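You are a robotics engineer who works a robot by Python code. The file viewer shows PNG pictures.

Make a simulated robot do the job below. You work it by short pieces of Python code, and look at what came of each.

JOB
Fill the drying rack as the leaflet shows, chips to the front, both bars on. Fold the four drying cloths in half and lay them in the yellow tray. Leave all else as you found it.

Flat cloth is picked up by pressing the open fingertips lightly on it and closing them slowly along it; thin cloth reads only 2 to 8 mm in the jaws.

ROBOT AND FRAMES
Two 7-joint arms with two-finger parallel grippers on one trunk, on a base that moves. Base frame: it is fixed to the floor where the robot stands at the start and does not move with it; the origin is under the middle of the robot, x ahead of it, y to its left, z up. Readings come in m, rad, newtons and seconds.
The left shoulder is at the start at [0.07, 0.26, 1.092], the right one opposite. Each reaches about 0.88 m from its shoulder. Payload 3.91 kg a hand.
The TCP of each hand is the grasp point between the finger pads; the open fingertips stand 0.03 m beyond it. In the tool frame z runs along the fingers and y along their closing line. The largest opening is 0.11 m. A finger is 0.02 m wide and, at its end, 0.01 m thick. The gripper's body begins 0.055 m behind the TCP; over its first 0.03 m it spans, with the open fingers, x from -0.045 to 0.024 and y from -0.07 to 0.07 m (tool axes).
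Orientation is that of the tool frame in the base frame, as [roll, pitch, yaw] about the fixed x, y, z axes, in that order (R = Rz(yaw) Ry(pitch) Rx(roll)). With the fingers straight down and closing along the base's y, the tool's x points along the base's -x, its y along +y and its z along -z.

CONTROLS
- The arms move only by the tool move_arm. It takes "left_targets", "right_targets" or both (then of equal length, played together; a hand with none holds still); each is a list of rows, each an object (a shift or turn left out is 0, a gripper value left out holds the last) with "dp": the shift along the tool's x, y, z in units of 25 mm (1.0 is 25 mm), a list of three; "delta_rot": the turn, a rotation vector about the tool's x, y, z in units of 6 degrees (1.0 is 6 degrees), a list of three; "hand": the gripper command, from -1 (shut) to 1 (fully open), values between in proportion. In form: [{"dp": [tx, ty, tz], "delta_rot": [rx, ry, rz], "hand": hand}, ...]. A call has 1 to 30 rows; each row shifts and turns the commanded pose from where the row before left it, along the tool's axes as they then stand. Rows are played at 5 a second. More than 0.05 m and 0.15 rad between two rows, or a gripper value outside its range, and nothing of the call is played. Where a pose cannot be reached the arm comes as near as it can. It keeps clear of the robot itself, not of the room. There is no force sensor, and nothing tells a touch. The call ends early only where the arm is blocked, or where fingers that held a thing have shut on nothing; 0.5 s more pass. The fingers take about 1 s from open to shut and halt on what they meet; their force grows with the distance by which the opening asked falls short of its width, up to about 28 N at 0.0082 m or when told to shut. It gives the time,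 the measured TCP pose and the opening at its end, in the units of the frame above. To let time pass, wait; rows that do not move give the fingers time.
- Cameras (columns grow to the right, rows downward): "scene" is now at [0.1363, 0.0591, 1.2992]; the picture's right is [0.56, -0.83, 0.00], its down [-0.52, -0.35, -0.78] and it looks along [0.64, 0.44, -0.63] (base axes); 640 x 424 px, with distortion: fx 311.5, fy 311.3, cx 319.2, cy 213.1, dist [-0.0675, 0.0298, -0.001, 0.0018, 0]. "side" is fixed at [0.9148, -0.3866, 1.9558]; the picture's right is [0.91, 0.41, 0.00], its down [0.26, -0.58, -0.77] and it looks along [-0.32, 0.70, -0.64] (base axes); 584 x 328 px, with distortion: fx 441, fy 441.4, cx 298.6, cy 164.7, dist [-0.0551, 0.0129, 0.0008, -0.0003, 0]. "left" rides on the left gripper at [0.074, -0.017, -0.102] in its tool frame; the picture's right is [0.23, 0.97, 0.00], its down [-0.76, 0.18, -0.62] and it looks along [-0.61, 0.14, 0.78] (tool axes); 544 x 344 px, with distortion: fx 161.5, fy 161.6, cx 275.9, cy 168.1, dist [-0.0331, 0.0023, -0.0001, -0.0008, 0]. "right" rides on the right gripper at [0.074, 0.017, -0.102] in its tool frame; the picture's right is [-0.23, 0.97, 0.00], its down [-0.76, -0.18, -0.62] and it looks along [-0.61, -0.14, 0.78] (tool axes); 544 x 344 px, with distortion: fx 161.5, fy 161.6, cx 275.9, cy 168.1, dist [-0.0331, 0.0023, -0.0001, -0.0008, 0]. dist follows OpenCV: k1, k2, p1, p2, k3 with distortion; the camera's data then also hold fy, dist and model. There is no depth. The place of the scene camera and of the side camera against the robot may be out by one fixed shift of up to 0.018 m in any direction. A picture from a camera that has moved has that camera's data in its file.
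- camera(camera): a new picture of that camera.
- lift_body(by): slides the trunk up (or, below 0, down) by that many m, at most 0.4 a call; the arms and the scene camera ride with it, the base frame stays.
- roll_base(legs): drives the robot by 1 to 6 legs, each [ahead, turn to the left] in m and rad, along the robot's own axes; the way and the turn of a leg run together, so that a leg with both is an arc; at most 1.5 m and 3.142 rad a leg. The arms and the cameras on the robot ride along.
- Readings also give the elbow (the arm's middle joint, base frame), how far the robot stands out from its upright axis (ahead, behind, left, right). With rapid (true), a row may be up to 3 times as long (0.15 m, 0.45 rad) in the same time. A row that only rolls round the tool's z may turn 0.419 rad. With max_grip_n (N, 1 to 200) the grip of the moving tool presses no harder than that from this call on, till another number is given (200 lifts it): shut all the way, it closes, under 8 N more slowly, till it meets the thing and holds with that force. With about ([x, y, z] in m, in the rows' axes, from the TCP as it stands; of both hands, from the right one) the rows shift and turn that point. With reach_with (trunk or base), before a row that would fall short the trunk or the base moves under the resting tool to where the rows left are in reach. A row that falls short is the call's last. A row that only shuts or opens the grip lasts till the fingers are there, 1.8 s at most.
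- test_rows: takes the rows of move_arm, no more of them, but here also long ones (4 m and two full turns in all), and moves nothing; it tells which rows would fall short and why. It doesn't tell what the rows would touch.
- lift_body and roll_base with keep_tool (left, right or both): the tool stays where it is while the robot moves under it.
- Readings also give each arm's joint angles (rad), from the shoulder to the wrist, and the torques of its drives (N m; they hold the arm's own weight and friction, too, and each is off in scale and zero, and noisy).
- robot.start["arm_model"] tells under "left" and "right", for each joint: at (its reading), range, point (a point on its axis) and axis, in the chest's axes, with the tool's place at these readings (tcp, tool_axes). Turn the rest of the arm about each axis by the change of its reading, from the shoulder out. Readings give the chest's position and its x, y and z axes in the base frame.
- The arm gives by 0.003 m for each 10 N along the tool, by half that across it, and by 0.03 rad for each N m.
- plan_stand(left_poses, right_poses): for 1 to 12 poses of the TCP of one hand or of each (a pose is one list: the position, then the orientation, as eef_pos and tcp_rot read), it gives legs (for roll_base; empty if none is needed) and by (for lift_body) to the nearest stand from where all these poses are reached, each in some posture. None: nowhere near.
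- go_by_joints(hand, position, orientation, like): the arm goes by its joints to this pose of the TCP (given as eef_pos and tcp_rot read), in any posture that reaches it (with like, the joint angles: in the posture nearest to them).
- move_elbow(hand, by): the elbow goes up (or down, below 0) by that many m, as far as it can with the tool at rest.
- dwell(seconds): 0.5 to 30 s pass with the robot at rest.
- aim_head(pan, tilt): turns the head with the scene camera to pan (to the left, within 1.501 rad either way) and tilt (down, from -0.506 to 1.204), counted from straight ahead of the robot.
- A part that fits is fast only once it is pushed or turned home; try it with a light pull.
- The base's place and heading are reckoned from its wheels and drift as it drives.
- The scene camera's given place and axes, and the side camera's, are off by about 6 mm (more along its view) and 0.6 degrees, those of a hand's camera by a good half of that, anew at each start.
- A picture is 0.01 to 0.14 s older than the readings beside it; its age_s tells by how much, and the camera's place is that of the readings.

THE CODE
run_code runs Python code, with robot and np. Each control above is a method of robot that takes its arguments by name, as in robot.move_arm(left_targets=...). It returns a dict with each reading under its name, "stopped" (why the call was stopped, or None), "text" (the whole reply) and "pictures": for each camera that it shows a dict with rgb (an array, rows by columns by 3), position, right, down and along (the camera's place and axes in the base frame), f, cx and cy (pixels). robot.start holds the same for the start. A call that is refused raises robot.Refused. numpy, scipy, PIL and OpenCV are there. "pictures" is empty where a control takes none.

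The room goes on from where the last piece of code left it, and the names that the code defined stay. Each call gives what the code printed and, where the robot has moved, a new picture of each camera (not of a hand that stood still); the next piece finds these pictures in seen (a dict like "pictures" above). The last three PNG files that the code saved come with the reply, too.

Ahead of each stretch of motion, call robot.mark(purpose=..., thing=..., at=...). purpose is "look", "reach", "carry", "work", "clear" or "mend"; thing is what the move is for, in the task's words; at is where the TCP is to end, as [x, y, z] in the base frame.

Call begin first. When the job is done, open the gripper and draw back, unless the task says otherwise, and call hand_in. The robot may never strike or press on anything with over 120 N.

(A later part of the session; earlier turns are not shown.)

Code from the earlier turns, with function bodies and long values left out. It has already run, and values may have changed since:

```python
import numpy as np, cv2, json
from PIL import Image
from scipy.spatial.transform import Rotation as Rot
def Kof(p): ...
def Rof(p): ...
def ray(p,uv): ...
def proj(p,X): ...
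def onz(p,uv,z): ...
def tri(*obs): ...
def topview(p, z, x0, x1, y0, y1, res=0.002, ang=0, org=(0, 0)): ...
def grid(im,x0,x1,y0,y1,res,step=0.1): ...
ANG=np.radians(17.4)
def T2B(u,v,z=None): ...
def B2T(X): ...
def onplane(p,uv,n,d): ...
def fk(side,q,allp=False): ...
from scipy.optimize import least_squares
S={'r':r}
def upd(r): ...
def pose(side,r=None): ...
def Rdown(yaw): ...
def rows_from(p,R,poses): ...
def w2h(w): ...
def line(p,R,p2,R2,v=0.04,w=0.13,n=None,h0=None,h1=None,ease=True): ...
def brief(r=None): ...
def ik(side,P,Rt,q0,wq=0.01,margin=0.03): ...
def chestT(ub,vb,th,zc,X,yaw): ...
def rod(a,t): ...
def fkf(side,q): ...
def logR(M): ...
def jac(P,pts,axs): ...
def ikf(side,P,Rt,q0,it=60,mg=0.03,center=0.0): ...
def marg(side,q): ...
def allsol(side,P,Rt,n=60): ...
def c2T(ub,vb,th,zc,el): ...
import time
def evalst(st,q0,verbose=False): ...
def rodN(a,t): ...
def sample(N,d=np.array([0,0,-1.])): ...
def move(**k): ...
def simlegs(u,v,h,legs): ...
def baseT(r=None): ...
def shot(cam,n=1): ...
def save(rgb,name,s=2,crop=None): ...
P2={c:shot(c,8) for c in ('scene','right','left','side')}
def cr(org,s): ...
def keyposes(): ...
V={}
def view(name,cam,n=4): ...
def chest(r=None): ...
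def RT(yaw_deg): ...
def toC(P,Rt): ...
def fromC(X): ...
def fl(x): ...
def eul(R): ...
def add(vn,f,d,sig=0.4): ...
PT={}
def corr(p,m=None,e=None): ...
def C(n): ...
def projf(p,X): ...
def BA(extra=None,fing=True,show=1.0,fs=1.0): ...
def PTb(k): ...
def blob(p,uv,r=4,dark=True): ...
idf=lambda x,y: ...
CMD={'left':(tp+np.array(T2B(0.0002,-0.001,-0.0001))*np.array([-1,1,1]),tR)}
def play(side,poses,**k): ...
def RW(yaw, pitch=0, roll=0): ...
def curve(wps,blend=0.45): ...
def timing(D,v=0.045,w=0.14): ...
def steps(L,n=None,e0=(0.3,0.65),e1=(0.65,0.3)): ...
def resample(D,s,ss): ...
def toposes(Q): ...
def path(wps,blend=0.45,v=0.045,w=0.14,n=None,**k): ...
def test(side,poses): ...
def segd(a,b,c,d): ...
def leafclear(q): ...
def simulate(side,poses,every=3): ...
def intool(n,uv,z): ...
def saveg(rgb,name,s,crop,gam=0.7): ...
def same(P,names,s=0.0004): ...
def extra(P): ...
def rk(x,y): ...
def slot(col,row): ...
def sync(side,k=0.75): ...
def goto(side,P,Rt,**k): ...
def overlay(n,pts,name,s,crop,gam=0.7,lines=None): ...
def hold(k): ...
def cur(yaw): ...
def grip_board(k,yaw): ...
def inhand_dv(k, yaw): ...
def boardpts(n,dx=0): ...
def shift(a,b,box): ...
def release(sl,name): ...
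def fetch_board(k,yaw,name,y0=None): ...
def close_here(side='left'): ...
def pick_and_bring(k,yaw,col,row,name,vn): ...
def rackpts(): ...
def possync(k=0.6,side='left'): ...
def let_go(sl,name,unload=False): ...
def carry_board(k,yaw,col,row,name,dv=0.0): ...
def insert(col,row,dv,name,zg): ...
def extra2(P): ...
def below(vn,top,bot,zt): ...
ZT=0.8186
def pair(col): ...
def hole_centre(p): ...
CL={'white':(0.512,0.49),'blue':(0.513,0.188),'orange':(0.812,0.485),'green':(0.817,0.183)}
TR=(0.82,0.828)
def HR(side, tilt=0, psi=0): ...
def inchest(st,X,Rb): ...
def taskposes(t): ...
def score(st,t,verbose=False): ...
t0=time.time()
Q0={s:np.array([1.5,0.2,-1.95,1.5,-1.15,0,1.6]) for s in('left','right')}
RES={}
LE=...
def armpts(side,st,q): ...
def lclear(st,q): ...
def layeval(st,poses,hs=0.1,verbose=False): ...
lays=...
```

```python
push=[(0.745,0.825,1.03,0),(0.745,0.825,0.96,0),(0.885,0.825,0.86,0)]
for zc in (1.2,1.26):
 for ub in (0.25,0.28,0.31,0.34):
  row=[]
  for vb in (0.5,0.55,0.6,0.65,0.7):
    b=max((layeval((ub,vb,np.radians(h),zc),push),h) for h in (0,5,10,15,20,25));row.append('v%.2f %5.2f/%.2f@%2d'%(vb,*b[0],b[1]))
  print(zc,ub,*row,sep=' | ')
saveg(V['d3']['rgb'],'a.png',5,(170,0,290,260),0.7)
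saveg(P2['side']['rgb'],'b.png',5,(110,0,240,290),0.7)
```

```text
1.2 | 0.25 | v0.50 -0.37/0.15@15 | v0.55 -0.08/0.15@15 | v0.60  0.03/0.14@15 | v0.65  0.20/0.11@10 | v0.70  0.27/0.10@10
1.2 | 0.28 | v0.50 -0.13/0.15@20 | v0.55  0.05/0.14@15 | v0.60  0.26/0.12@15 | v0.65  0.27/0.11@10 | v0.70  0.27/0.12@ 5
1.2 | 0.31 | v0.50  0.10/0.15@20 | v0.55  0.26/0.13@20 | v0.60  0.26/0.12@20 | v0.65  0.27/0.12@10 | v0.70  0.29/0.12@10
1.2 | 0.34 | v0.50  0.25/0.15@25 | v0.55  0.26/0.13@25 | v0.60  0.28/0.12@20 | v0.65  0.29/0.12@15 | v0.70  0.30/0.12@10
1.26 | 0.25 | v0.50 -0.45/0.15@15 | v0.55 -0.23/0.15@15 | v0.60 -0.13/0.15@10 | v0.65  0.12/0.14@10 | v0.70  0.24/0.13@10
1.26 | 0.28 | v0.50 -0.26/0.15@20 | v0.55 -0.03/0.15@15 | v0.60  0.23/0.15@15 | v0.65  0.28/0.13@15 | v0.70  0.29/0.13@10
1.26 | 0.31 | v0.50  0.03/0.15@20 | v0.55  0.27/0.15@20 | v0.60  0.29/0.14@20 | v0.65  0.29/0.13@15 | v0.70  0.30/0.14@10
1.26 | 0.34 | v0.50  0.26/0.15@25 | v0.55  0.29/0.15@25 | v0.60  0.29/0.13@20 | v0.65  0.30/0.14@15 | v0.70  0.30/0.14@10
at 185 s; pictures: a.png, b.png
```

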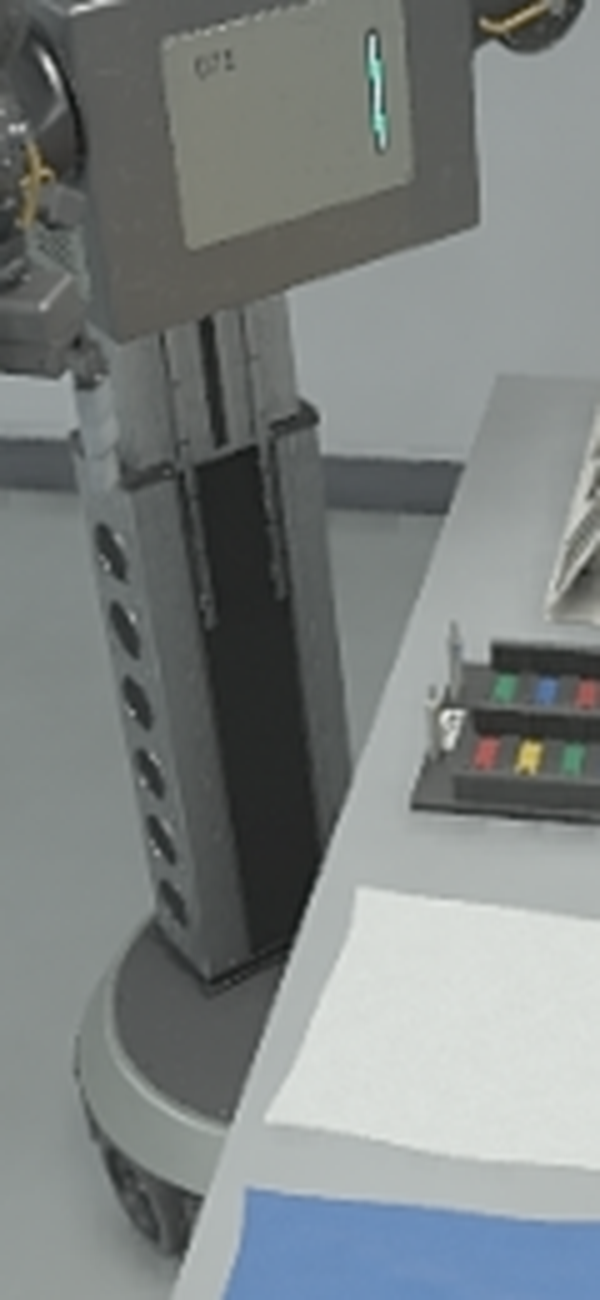

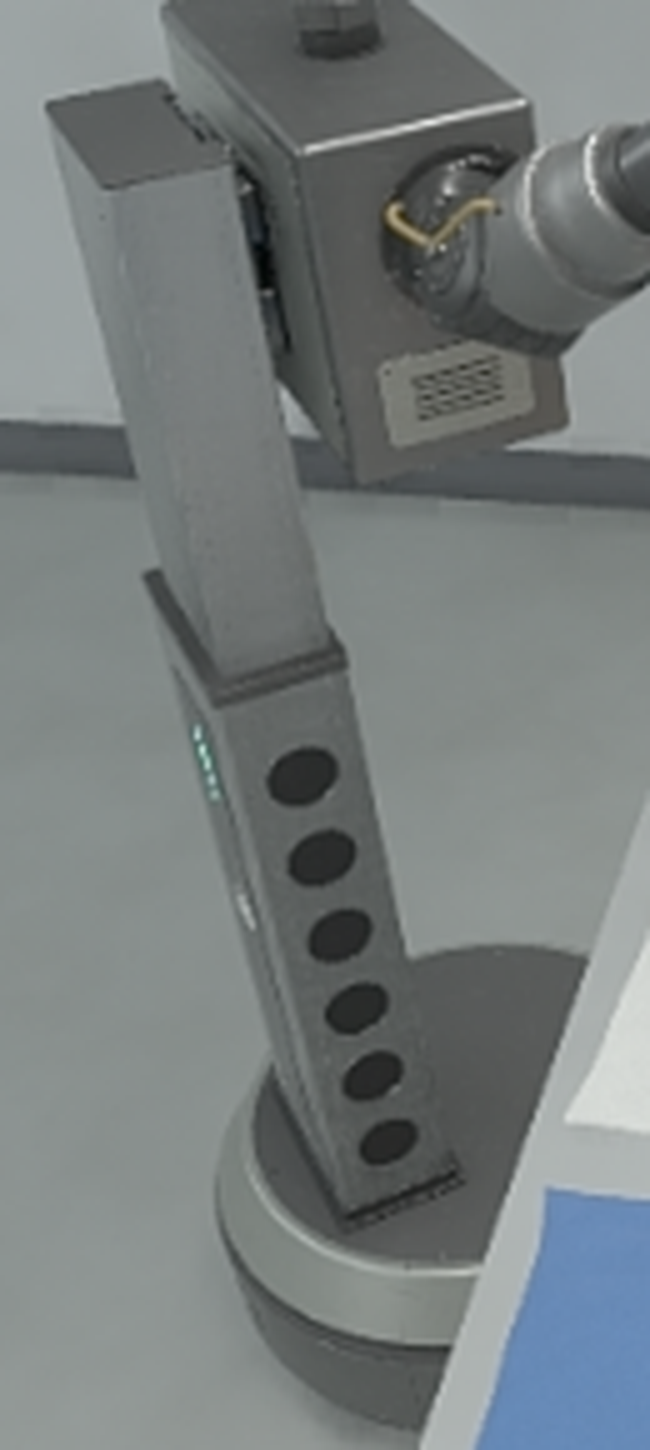

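```python
sdp=V['d3']
off=B2T(PT['kFR'])-B2T(onz(sdp,cr((170,0),5)(412,803),0.828));print('odometry - side frame',off)
def sideInRobot(b):
    Rz=Rot.from_euler('z',-(b[2]+ANG)).as_matrix();q=dict(sdp);q['position']=Rz@(np.array(sdp['position'])+T2B(off[0],off[1],0)-T2B(b[0],b[1],0))
    for k in('right','down','along'):q[k]=Rz@np.array(sdp[k])
    return q
A=sideInRobot([0.1874,1.0981,-0.7647]);B=sideInRobot([0.072,0.9103,0.6663]);a=cr((170,0),5);b=cr((110,0),5)
X,e=tri((A,a(128,487)),(B,b(345,660)));print('sleeve FR',X,e)
print('FL',onz(A,a(318,412),X[2]),'BR',onz(B,b(220,703),X[2]),'BL',onz(B,b(145,572),X[2]))
A2=dict(A);A2['position']=A['position']-[0,0,0.05]
Y,e=tri((A2,a(117,345)),(B,b(568,425)));print('chest bottom FR (zc 1.271)',Y,e,onz(A2,a(480,222),Y[2]))
```

```text
odometry - side frame [0.0005 0.0159 0.0003]
sleeve FR [-0.0633 -0.1026  0.8978] [0.0005, 0.0005]
FL [-0.069   0.1092  0.8978] BR [-0.1706 -0.106   0.8978] BL [-0.1696  0.1198  0.8978]
chest bottom FR (zc 1.271) [ 0.1286 -0.1771  1.0957] [0.0018, 0.0018] [0.1303 0.1736 1.0957]
at 185 s; pictures: none, as the robot has not moved
```

```python
def colmax(b,legs):
    m=-9;b=np.array(b,float)
    for a,t in legs:
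        for s in np.linspace(0,1,15):
            u,v,h=simlegs(*b,[[a*s,t*s]]);m=max(m,*[u+x*np.cos(h)-y*np.sin(h) for x in(-0.066,-0.17) for y in(-0.11,0.11)])
        b=simlegs(*b,[[a,t]])
    return round(float(m),3)
for st,t in [((0.19,0.69,-20),'white'),((0.19,0.69,-26),'white'),((0.19,0.72,-26),'white'),((0.275,0.65,-15),'orange'),((0.275,0.65,-42),'blue'),((0.275,0.65,-47),'blue'),((0.32,0.53,-25),'green')]:
    print(st,t,round(score((st[0],st[1],np.radians(st[2]),1.26),t),2))
for st in [(0.275,0.65,10),(0.275,0.65,13),(0.32,0.53,22)]:print(st,layeval((st[0],st[1],np.radians(st[2]),1.26),push))
b0=baseT();tg=np.array([0.18,0.70,np.radians(-24)])
s=least_squares(lambda x:simlegs(*b0,[[0.04,x[0]],[x[1],0],[0.06,x[2]]])-tg,[-0.9,0.3,1.2]);x=s.x
legs=[[0.04,float(x[0])],[float(x[1]),0],[0.06,float(x[2])]];print(legs,colmax(b0,legs))
if colmax(b0,legs)<0.318:
    robot.mark(purpose="reach",thing="white cloth",at=fl(T2B(0.512,0.59,0.85)))
    upd(robot.roll_base(legs=legs));upd(robot.lift_body(by=-0.06));brief();print(baseT(),np.degrees(baseT()[2]))
```

```text
(0.19, 0.69, -20) white 0.23
(0.19, 0.69, -26) white 0.19
(0.19, 0.72, -26) white 0.26
(0.275, 0.65, -15) orange 0.27
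(0.275, 0.65, -42) blue 0.08
(0.275, 0.65, -47) blue 0.18
(0.32, 0.53, -25) green 0.22
(0.275, 0.65, 10) (0.23, 0.129)
(0.275, 0.65, 13) (0.28, 0.131)
(0.32, 0.53, 22) (0.27, 0.153)
[[0.04, -0.9542134125020935], [0.31607906558877513, 0], [0.06, 1.3000216818704677]] 0.334
at 185 s; pictures: none, as the robot has not moved
```

```python
def straightlegs(tg):
    b0=baseT();d=np.array(tg[:2])-b0[:2];h=np.arctan2(d[1],d[0])
    return [[0,float(h-b0[2])],[float(np.linalg.norm(d)),0],[0,float(np.radians(tg[2])-h)]]
legs=straightlegs((0.185,0.70,-22));print(legs,colmax(baseT(),legs))
robot.mark(purpose="reach",thing="white cloth",at=fl(T2B(0.512,0.59,0.85)))
upd(robot.roll_base(legs=legs));upd(robot.lift_body(by=-0.06));brief();print(baseT(),np.degrees(baseT()[2]))
view('s46','scene',4)
def top(vn,name,z=None,box=(0.3,1.05,-0.05,1.05),res=0.001):
    im=topview(C(vn),ZT+0.001 if z is None else z,*box,res,ANG);Image.fromarray(grid(im,*box,res)).save(name)
top('s46','a.png')
```

```text
[[0, -0.8119549895408817], [0.3980337785527829, 0], [0, 1.1926698439491425]] 0.298
t 193.9 base [-0.0424, 0.715, -0.123] chest [-0.0437, 0.7135, 1.2613] head [0.251, 0.948]
left [0.3772, 0.7153, 0.9598] T [0.5738 0.5698 0.9598] [3.14, -0.002, 1.007] w 0.0502 q [1.726, 0.106, -1.92, 1.988, -1.206, 0.009, 1.417] elb [0.6904 0.7551 1.31  ]
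right [0.3524, 0.2602, 1.2205] T [0.4141 0.1429 1.2205] [3.136, 0.0, 2.141] w 0.11 q [2.602, 0.808, -2.368, 1.915, -1.395, 0.618, -2.951] elb [0.1663 0.1261 1.488 ]
[ 0.1734  0.695  -0.4267] -24.447380880109126
at 194 s; pictures: scene, right, left, side, a.png
```

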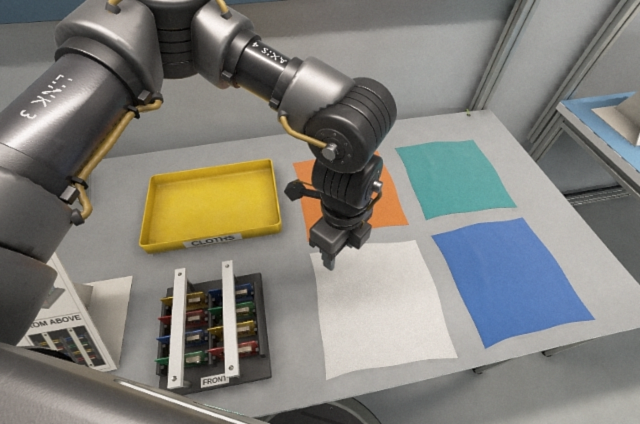

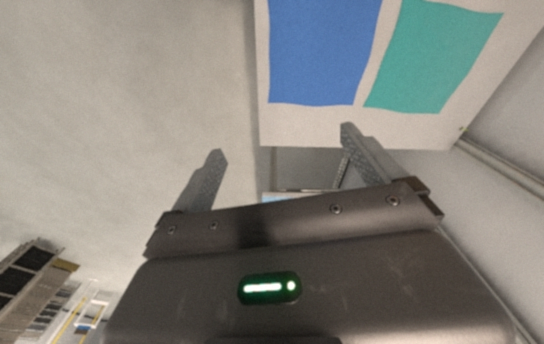

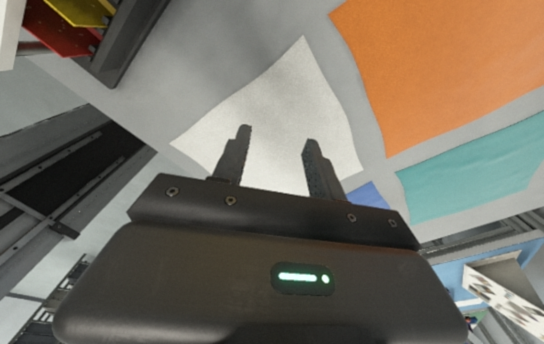

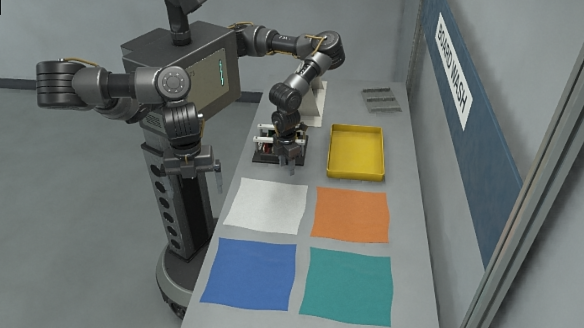

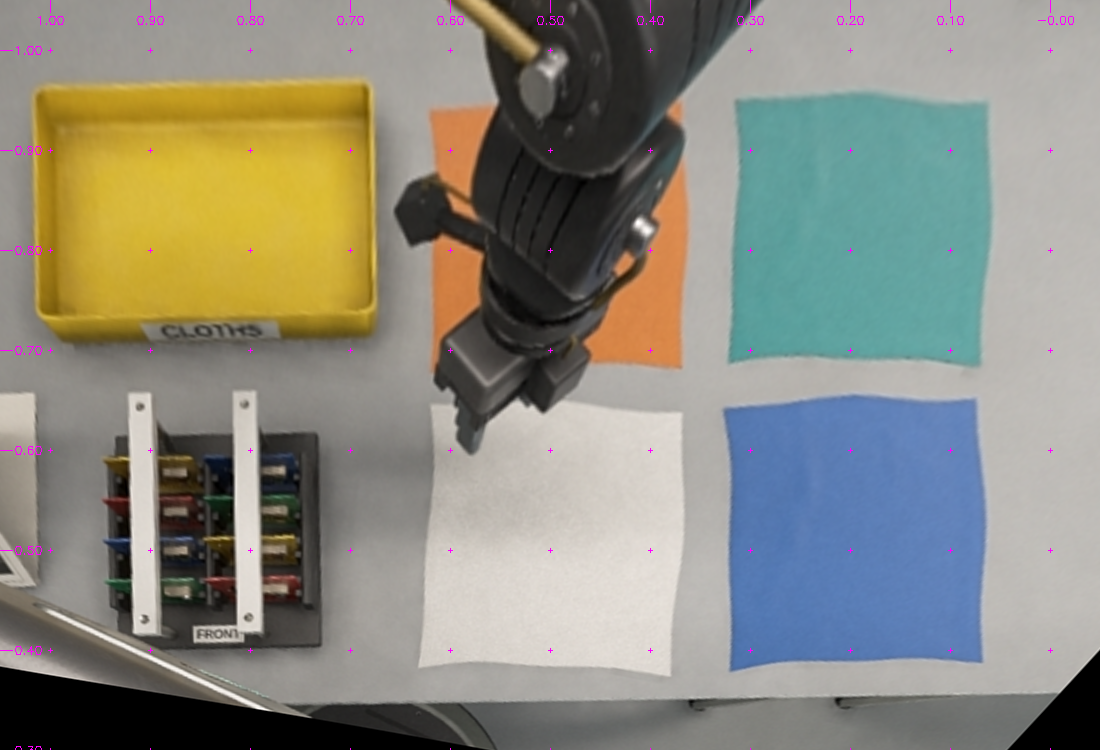

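```python
def resync():
    for s in('left','right'):CMD[s]=pose(s)
resync()
def yawT(side,ref):
    R=CMD[side][1];y=np.degrees(np.arctan2(-R[1,0],-R[0,0])-ANG);return y+360*round((ref-y)/360)
def report(r):
    for side in('left','right'):
        a,b=pose(side);p,R=CMD[side]
        print(side,'T',B2T(a),'err',(B2T(a-p)*1000).round(1),'mrad',(B2T(logR(b@R.T))*1000).round(0),'w',r[side+'_gripper_width'],'q',r[side+'_joint angles'],'elb',B2T(r[side+'_elbow']).round(2))
    print('zc',r['chest position'][2],'t',r['time_s'])
def play2(L,Rr,**k):
    assert len(L)==len(Rr)
    for i in range(0,len(L),30):
        a,b=L[i:i+30],Rr[i:i+30]
        r=move(left_targets=rows_from(*CMD['left'],a),right_targets=rows_from(*CMD['right'],b),**k)
        CMD['left']=a[-1][:2];CMD['right']=b[-1][:2]
        if r['stopped']:resync();break
    report(r);return r
def test2(L,Rr):
    t=robot.test_rows(left_targets=rows_from(*CMD['left'],L[:30]),right_targets=rows_from(*CMD['right'],Rr[:30]));print(len(L),t['text']);return 'short' not in t['text']
def path2(WL,WR,bl=0.45,br=0.45,v=0.047,w=0.147,**k):
    DL,DR=curve(WL,bl),curve(WR,br);sl_,sr_=timing(DL,v,w),timing(DR,v,w);L=max(sl_[-1],sr_[-1]);ss=steps(L,**k)/L
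    return toposes(resample(DL,sl_,ss*sl_[-1])),toposes(resample(DR,sr_,ss*sr_[-1]))
def now(side,ref): return [*B2T(CMD[side][0]),yawT(side,ref),0,0,S['r'][side+'_gripper_width']]
pl,pr=np.array([0.516,0.596]),np.array([0.5075,0.396]);psi=-2.4;OPEN=0.055
L,Rr=path2([now('left',-120),[*pl,0.94,-90+psi,0,0,OPEN],[*pl,0.875,-90+psi,0,0,OPEN]],
           [now('right',-90),[0.52,0.24,1.1,-170,0,0,0.08],[*pr,0.94,-270+psi,0,0,OPEN],[*pr,0.875,-270+psi,0,0,OPEN]],bl=0.03,br=[0.45,0.03])
test2(L,Rr);simulate('right',Rr,4)
```

```text
27 every row is in reach
0 [0.417 0.145 1.217] [ 2.59  0.8  -2.37  1.92 -1.38  0.62 -2.89] 0.0 el [0.17 0.13 1.49] 
4 [0.451 0.176 1.179] [ 2.44  0.75 -2.28  1.96 -1.3   0.54 -2.21] 0.0 el [0.21 0.12 1.47] 
8 [0.486 0.211 1.136] [ 2.29  0.67 -2.2   1.96 -1.23  0.45 -1.49] 0.0 el [0.26 0.13 1.45] 
12 [0.508 0.251 1.091] [ 2.14  0.59 -2.13  1.98 -1.19  0.34 -0.78] 0.0 el [0.31 0.14 1.43] 
16 [0.515 0.297 1.041] [ 2.    0.51 -2.08  2.03 -1.16  0.22 -0.06] 0.0 el [0.35 0.15 1.39] 
20 [0.511 0.348 0.989] [ 1.86  0.41 -2.04  2.07 -1.14  0.08  0.67] 0.0 el [0.39 0.17 1.35] 
24 [0.508 0.396 0.919] [ 1.68  0.29 -2.05  2.03 -1.12 -0.09  1.3 ] 0.0 el [0.43 0.2  1.29] 
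26 [0.508 0.396 0.875] [ 1.59  0.27 -2.09  1.95 -1.08 -0.16  1.25] 0.0 el [0.43 0.2  1.25]
at 194 s; pictures: scene, side
```

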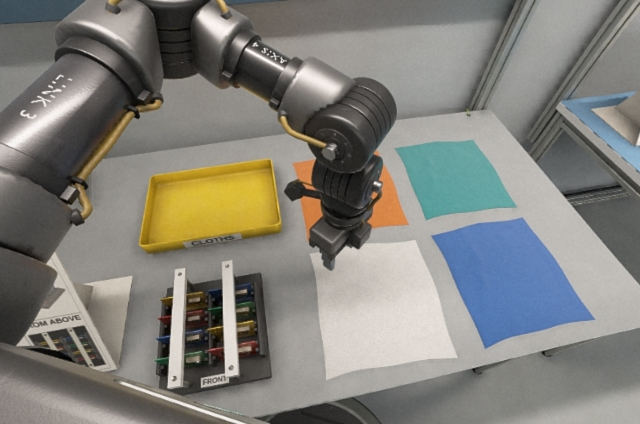

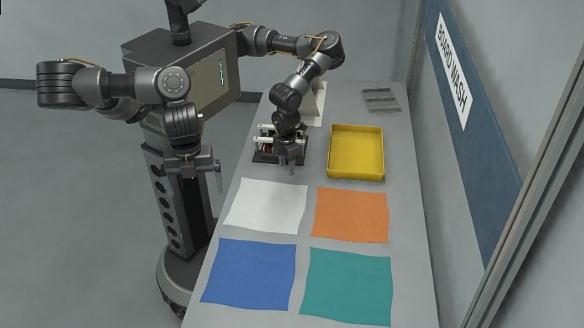

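```python
robot.mark(purpose="reach",thing="white cloth",at=fl(T2B(*pl,0.848)))
play2(L,Rr)
view('l47','left',3);view('r47','right',3)
def top2(vns,name,box,res=0.001,z=None):
    ims=[grid(topview(C(v),ZT+0.001 if z is None else z,*box,res,ANG),*box,res) for v in vns];Image.fromarray(np.hstack(ims)).save(name)
top2(['l47','r47'],'a.png',(0.33,0.70,0.30,0.70),0.0007)
```

```text
left T [0.516  0.5956 0.8753] err [ 0.  -0.4  0.3] mrad [-0. -0.  1.] w 0.0561 q [1.527, 0.04, -2.021, 2.058, -1.185, -0.244, 2.368] elb [0.68 0.73 1.23]
right T [0.5075 0.3961 0.8745] err [-0.   0.1 -0.5] mrad [ 0.  2. -2.] w 0.054 q [1.587, 0.272, -2.086, 1.95, -1.087, -0.168, 1.246] elb [0.43 0.2  1.25]
zc 1.2626 t 199.9
at 200 s; pictures: scene, right, left, side, a.png
```

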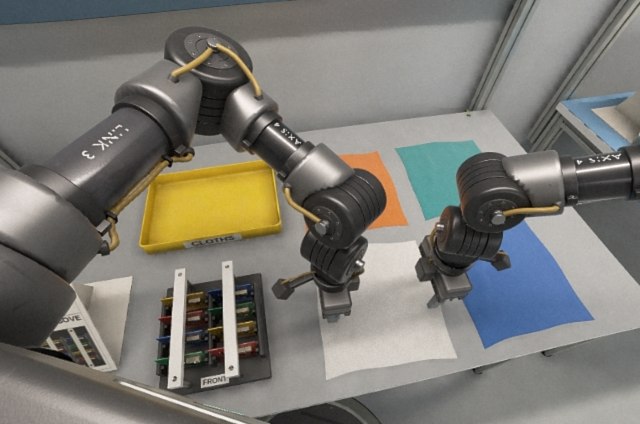

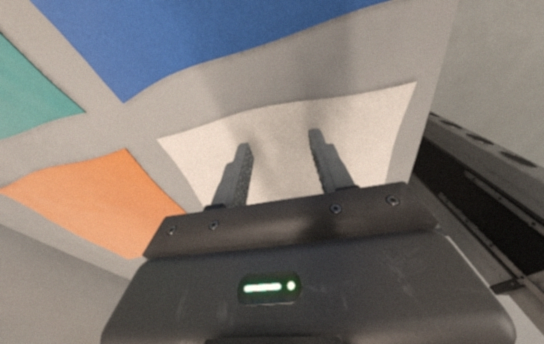

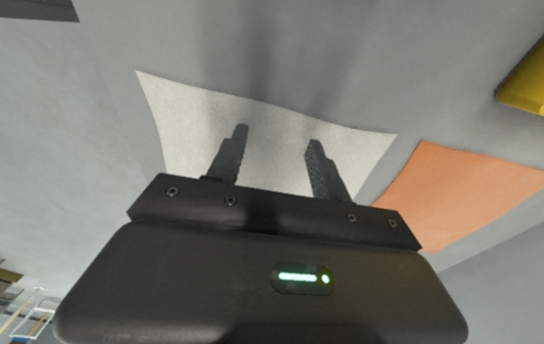

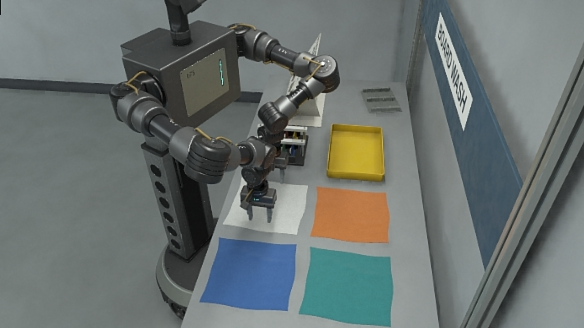

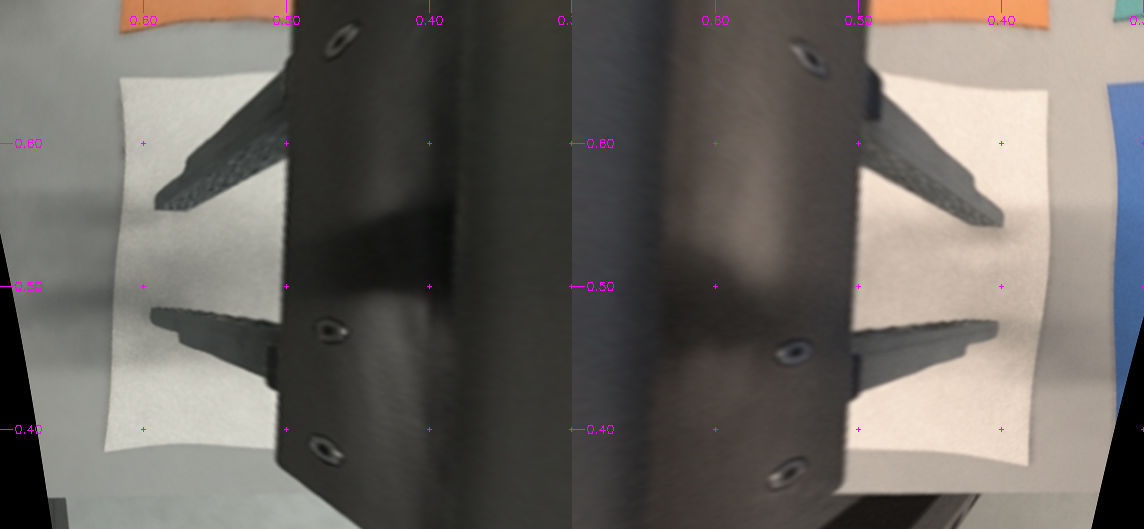

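```python
def both(fn):
    return fn('left'),fn('right')
def toz(side,z,n,**k):
    p,R=CMD[side];return line(p,R,np.array([p[0],p[1],z]),R,n=n,**k)
play2(*both(lambda s:toz(s,0.8475,3)))
print(S['r']['left_joint torques'],S['r']['right_joint torques'])
```

```text
left T [0.5149 0.5959 0.8515] err [-1.1 -0.1  4. ] mrad [-0. -4. -2.] w 0.0527 q [1.473, 0.037, -2.049, 2.007, -1.169, -0.288, 2.321] elb [0.68 0.73 1.21]
right T [0.5076 0.3959 0.8511] err [ 0.1 -0.1  3.6] mrad [-5. -1. -2.] w 0.054 q [1.534, 0.264, -2.101, 1.897, -1.068, -0.202, 1.208] elb [0.43 0.21 1.23]
zc 1.2628 t 201.2
[11.9, -1.05, 5.59, 1.11, 0.14, -0.02, -0.01] [15.18, -2.24, 5.81, -1.25, 0.57, 0.34, 0.03]
at 201 s; pictures: scene, right, left, side
```

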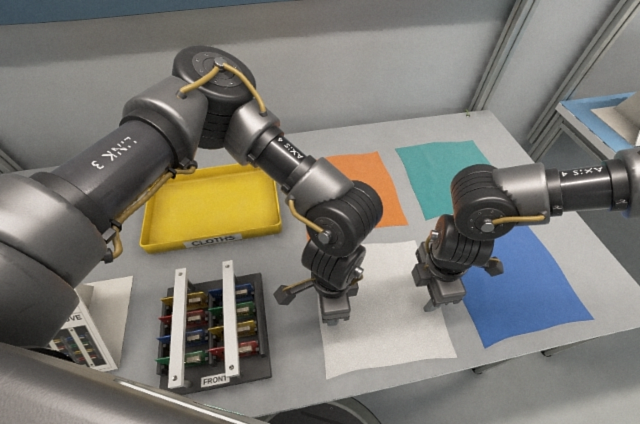

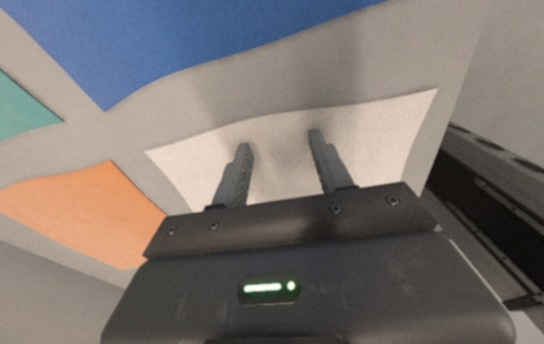

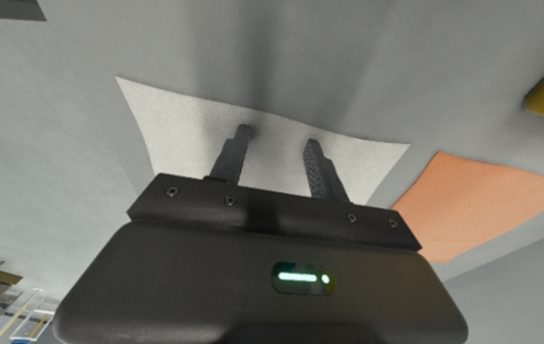

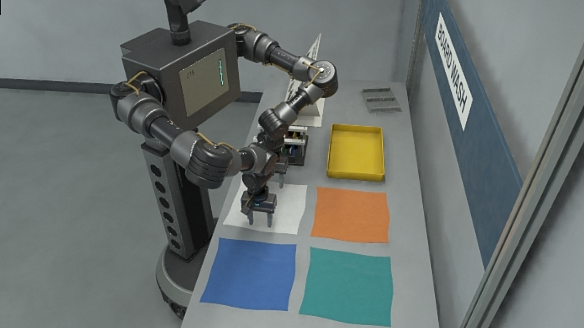

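```python
def pinch(zs,w0=OPEN,n=10):
    def f(s):
        p,R=CMD[s];P=np.array([p[0],p[1],zs[s]])
        return [(P,R,w2h(w0*(1-i/n))) for i in range(1,n+1)]+[(P,R,-1)]*2
    return play2(f('left'),f('right'))
robot.mark(purpose="work",thing="white cloth",at=fl(T2B(*pl,0.851)))
pinch({'left':0.8496,'right':0.8493})
view('l48','left',2);view('r48','right',2);view('s48','scene',2)
Image.fromarray(np.vstack([np.array(Image.fromarray(V[v]['rgb'].astype(np.uint8)).crop((100,50,460,210)).resize((1080,480),Image.LANCZOS)) for v in('l48','r48')])).save('a.png')
save(V['s48']['rgb'],'b.png',5,(290,220,490,390))
```

```text
left T [0.5146 0.5958 0.8518] err [-1.4 -0.2  2.2] mrad [-7.  1.  5.] w 0.0023 q [1.471, 0.042, -2.046, 2.012, -1.166, -0.293, 2.327] elb [0.68 0.73 1.21]
right T [0.5074 0.397  0.8513] err [-0.1  1.   2. ] mrad [ 7. -4.  4.] w 0.0071 q [1.532, 0.271, -2.098, 1.902, -1.061, -0.202, 1.199] elb [0.43 0.21 1.23]
zc 1.2626 t 209.5
at 210 s; pictures: scene, right, left, side, a.png, b.png
```

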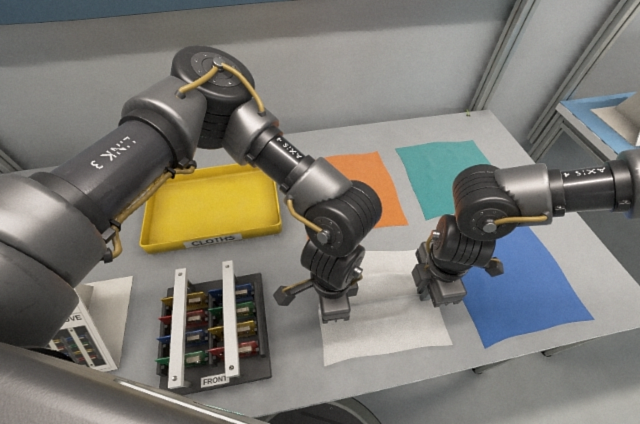

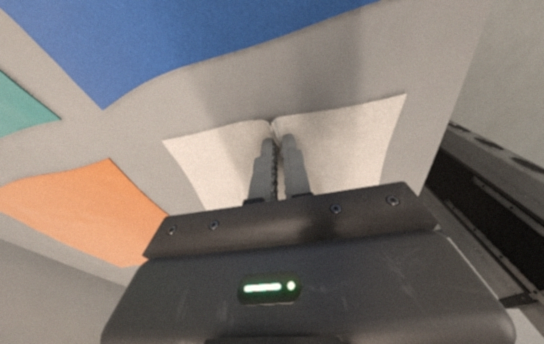

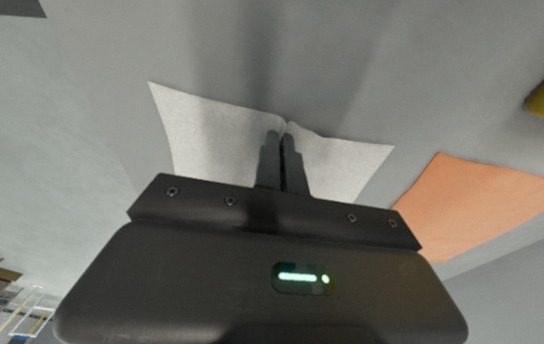

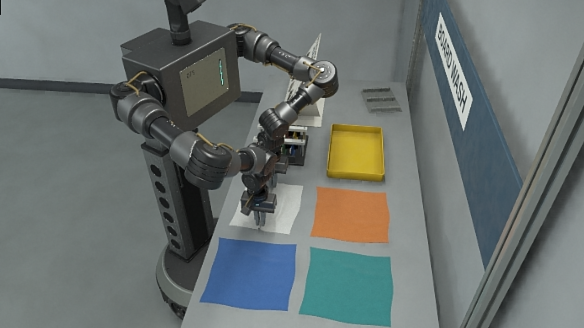

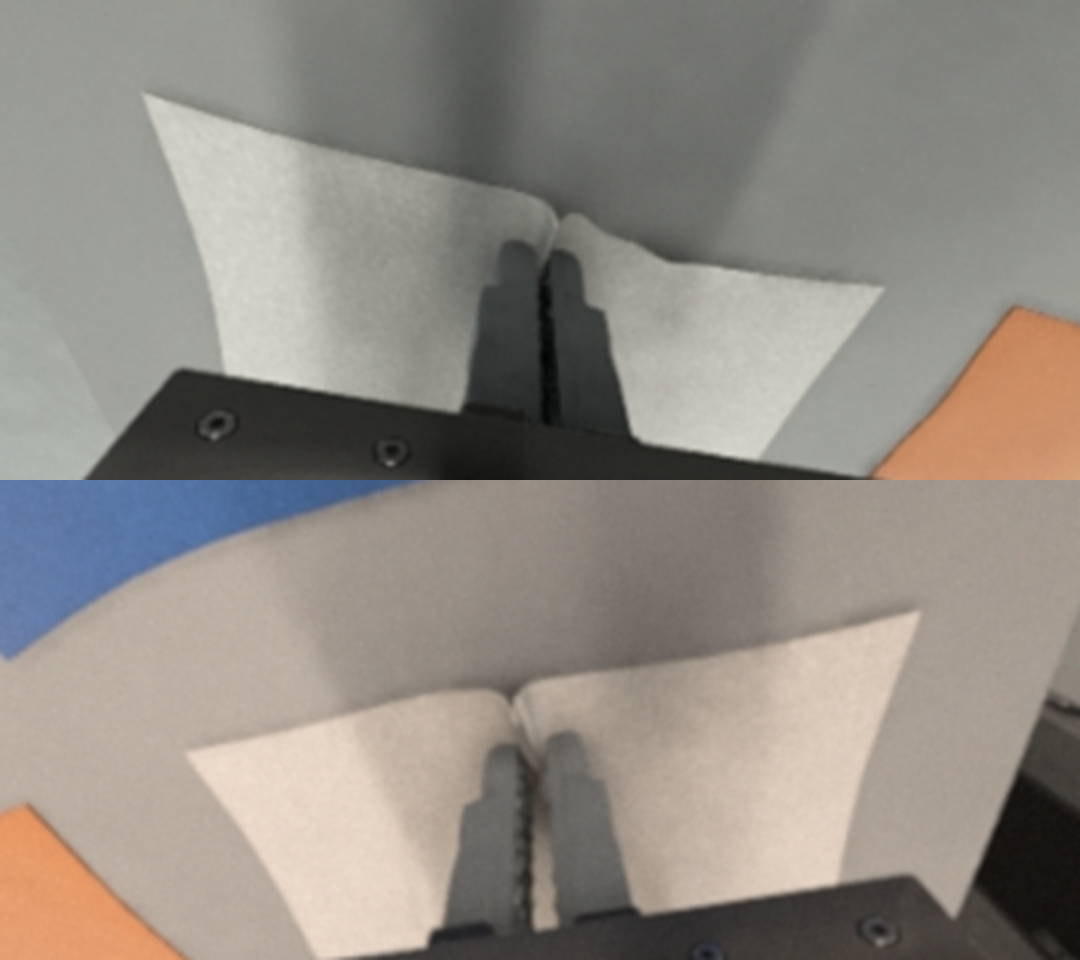

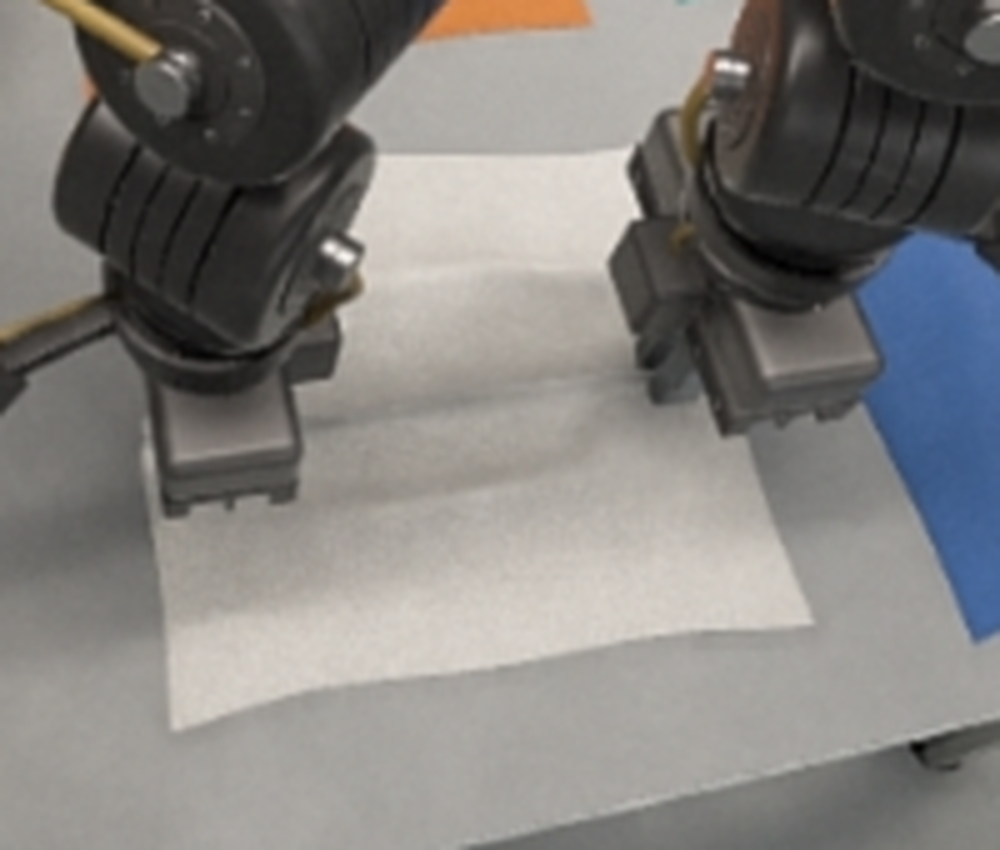

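```python
def pairnow():
    a,b=B2T(CMD['left'][0]),B2T(CMD['right'][0]);d=a-b
    return [*((a+b)/2),np.degrees(np.arctan2(-d[0],d[1])),0,0],np.linalg.norm(d[:2])/2
def pairposes(Q,hs,w=None):
    out={}
    for side,sg in(('left',1),('right',-1)):
        out[side]=[(T2B(q[0]-sg*hs*np.sin(np.radians(q[3])),q[1]+sg*hs*np.cos(np.radians(q[3])),q[2]),HR(side,q[4],q[3]),w2h(q[6]) if len(q)>6 else None) for q in Q]
    return out['left'],out['right']
def pairpath(wps,hs,blend=0.45,v=0.03,w=0.1,**k):
    D=curve(wps,blend);s=timing(D,v,w);return pairposes(resample(D,s,steps(s[-1],**k)),hs)
def robo(x,y):
    b=baseT();return [b[0]+x*np.cos(b[2])-y*np.sin(b[2]),b[1]+x*np.sin(b[2])+y*np.cos(b[2])]
c,hs=pairnow();hd=np.degrees(baseT()[2]);print(c,hs)
L,Rr=pairpath([c,[c[0],c[1],1.02,c[3],0,0],[*robo(0.49,-0.02),1.04,hd+5,0,0]],hs,blend=[0.05],v=0.02,w=0.06)
robot.mark(purpose="work",thing="white cloth",at=fl(L[-1][0]))
if test2(L,Rr):
    play2(L,Rr)
    view('d49','side',3);save(V['d49']['rgb'],'a.png',5,(200,80,400,260))
```

```text
[np.float64(0.5117500000000001), np.float64(0.4960000000000001), np.float64(0.84945), np.float64(-2.43360610072014), 0, 0] 0.10009027175505118
16 every row is in reach
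left T [0.6446 0.5687 1.0404] err [0.1 0.4 0.4] mrad [3. 3. 4.] w 0.0023 q [1.923, 0.188, -1.941, 1.85, -1.189, 0.255, 1.74] elb [0.69 0.79 1.38]
right T [0.578  0.3798 1.0396] err [ 0.2  0.3 -0.4] mrad [ 3. -5.  3.] w 0.0029 q [1.899, 0.274, -1.927, 1.829, -1.232, 0.236, 1.449] elb [0.42 0.21 1.37]
zc 1.2622 t 213.8
at 214 s; pictures: scene, right, left, side, a.png
```

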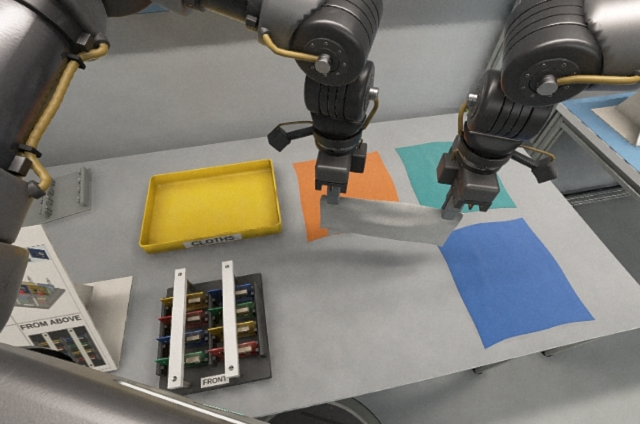

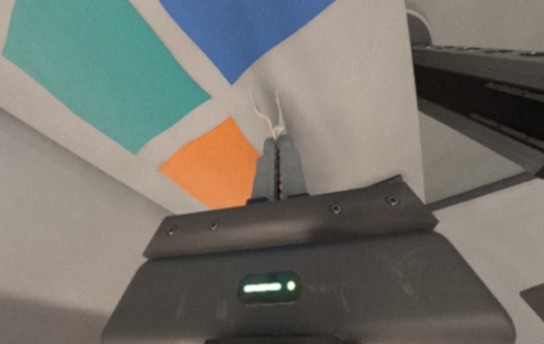

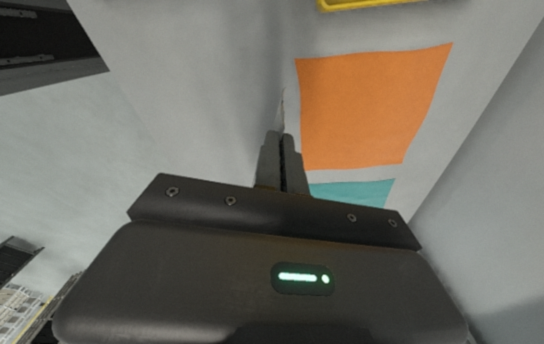

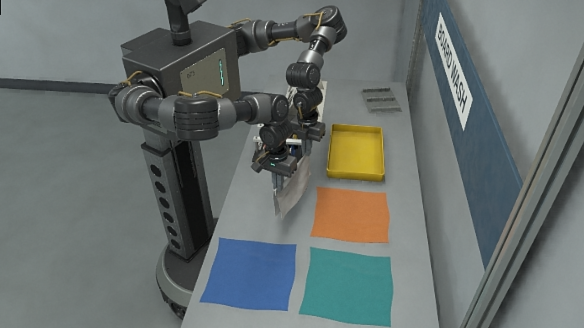

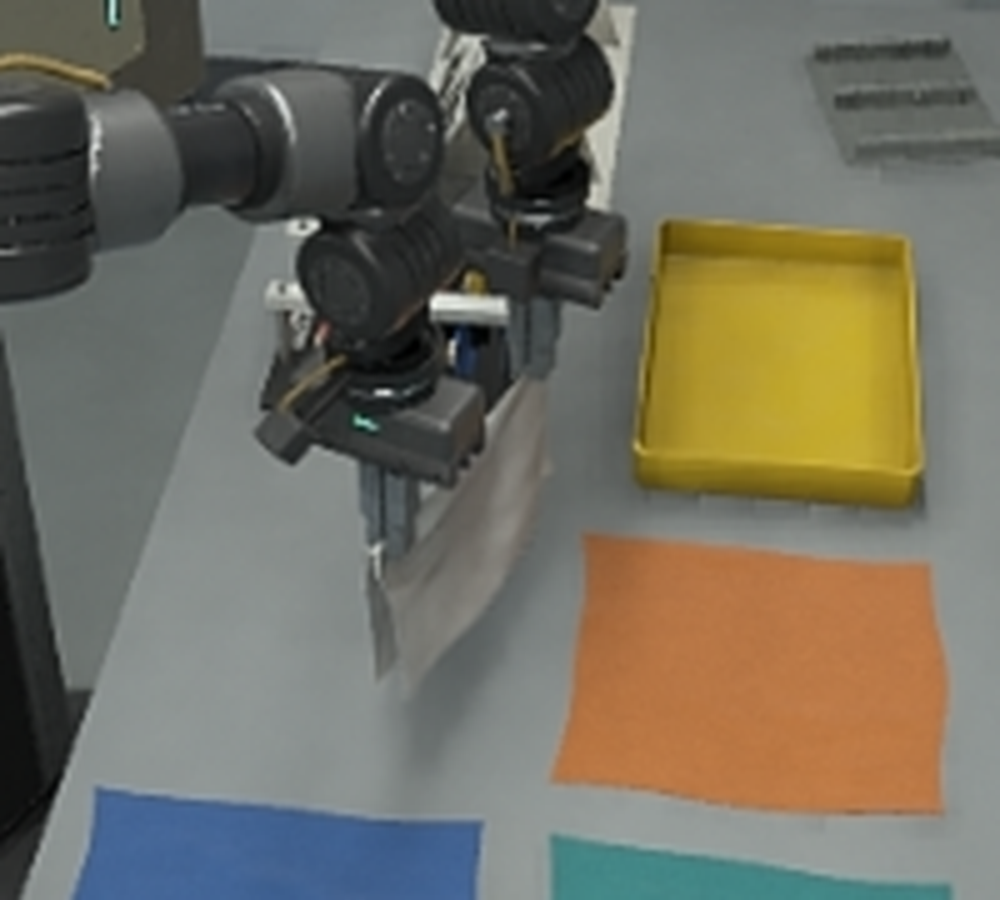

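```python
view('r49','right',2);view('s49','scene',3);view('l49','left',2)
saveg(V['r49']['rgb'],'b.png',8,(220,70,330,170),1);save(V['s49']['rgb'],'c.png',6,(300,170,480,270))
sdq=dict(V['d49']);sdq['position']=np.array(sdq['position'])+T2B(0.003,0.021,0);g=cr((200,80),5)
for a,b in [((251,89),g(408,697)),((277,93),g(378,683))]:
    X,e=tri((C('r49'),a),(sdq,b));print(B2T(X),e)
print(B2T(tri((C('l49'),(284,88)),(sdq,g(550,470)))[0]),B2T(tri((C('l49'),(284,88)),(C('s49'),(328,234)))[0]))
b0=baseT();tg=np.array([0.278,0.655,np.radians(13)])
s=least_squares(lambda x:simlegs(*b0,[[x[0],x[1]],[0.0,x[2]]])-tg,[0.1,0.1,0.5]);x=s.x
legs=[[float(x[0]),float(x[1])],[0.0,float(x[2])]];print(legs,colmax(b0,legs))
robot.mark(purpose="carry",thing="white cloth",at=fl(T2B(0.88,0.925,0.86)))
upd(robot.roll_base(legs=legs));resync();report(S['r']);print(baseT(),np.degrees(baseT()[2]))
view('s50','scene',3);top('s50','a.png',box=(0.45,1.05,0.3,1.1))
```

```text
[0.5893 0.3383 0.9222] [0.0012, 0.0012]
[0.5659 0.3629 0.9067] [0.0017, 0.0017]
[0.6548 0.5901 0.9038] [0.6567 0.5788 0.8713]
[[0.11208366664365457, 0.12559438697876407], [0.0, 0.5279857056275121]] 0.248
left T [0.7268 0.847  1.0403] err [0. 0. 0.] mrad [0. 0. 0.] w 0.0023 q [1.923, 0.188, -1.941, 1.85, -1.19, 0.255, 1.737] elb [0.62 1.05 1.38]
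right T [0.7915 0.6571 1.0395] err [0. 0. 0.] mrad [0. 0. 0.] w 0.0029 q [1.897, 0.272, -1.927, 1.82, -1.236, 0.244, 1.442] elb [0.77 0.43 1.37]
zc 1.2622 t 217.4
[0.2809 0.6515 0.2343] 13.425129378038292
at 218 s; pictures: scene, right, left, side, b.png, c.png, a.png
```

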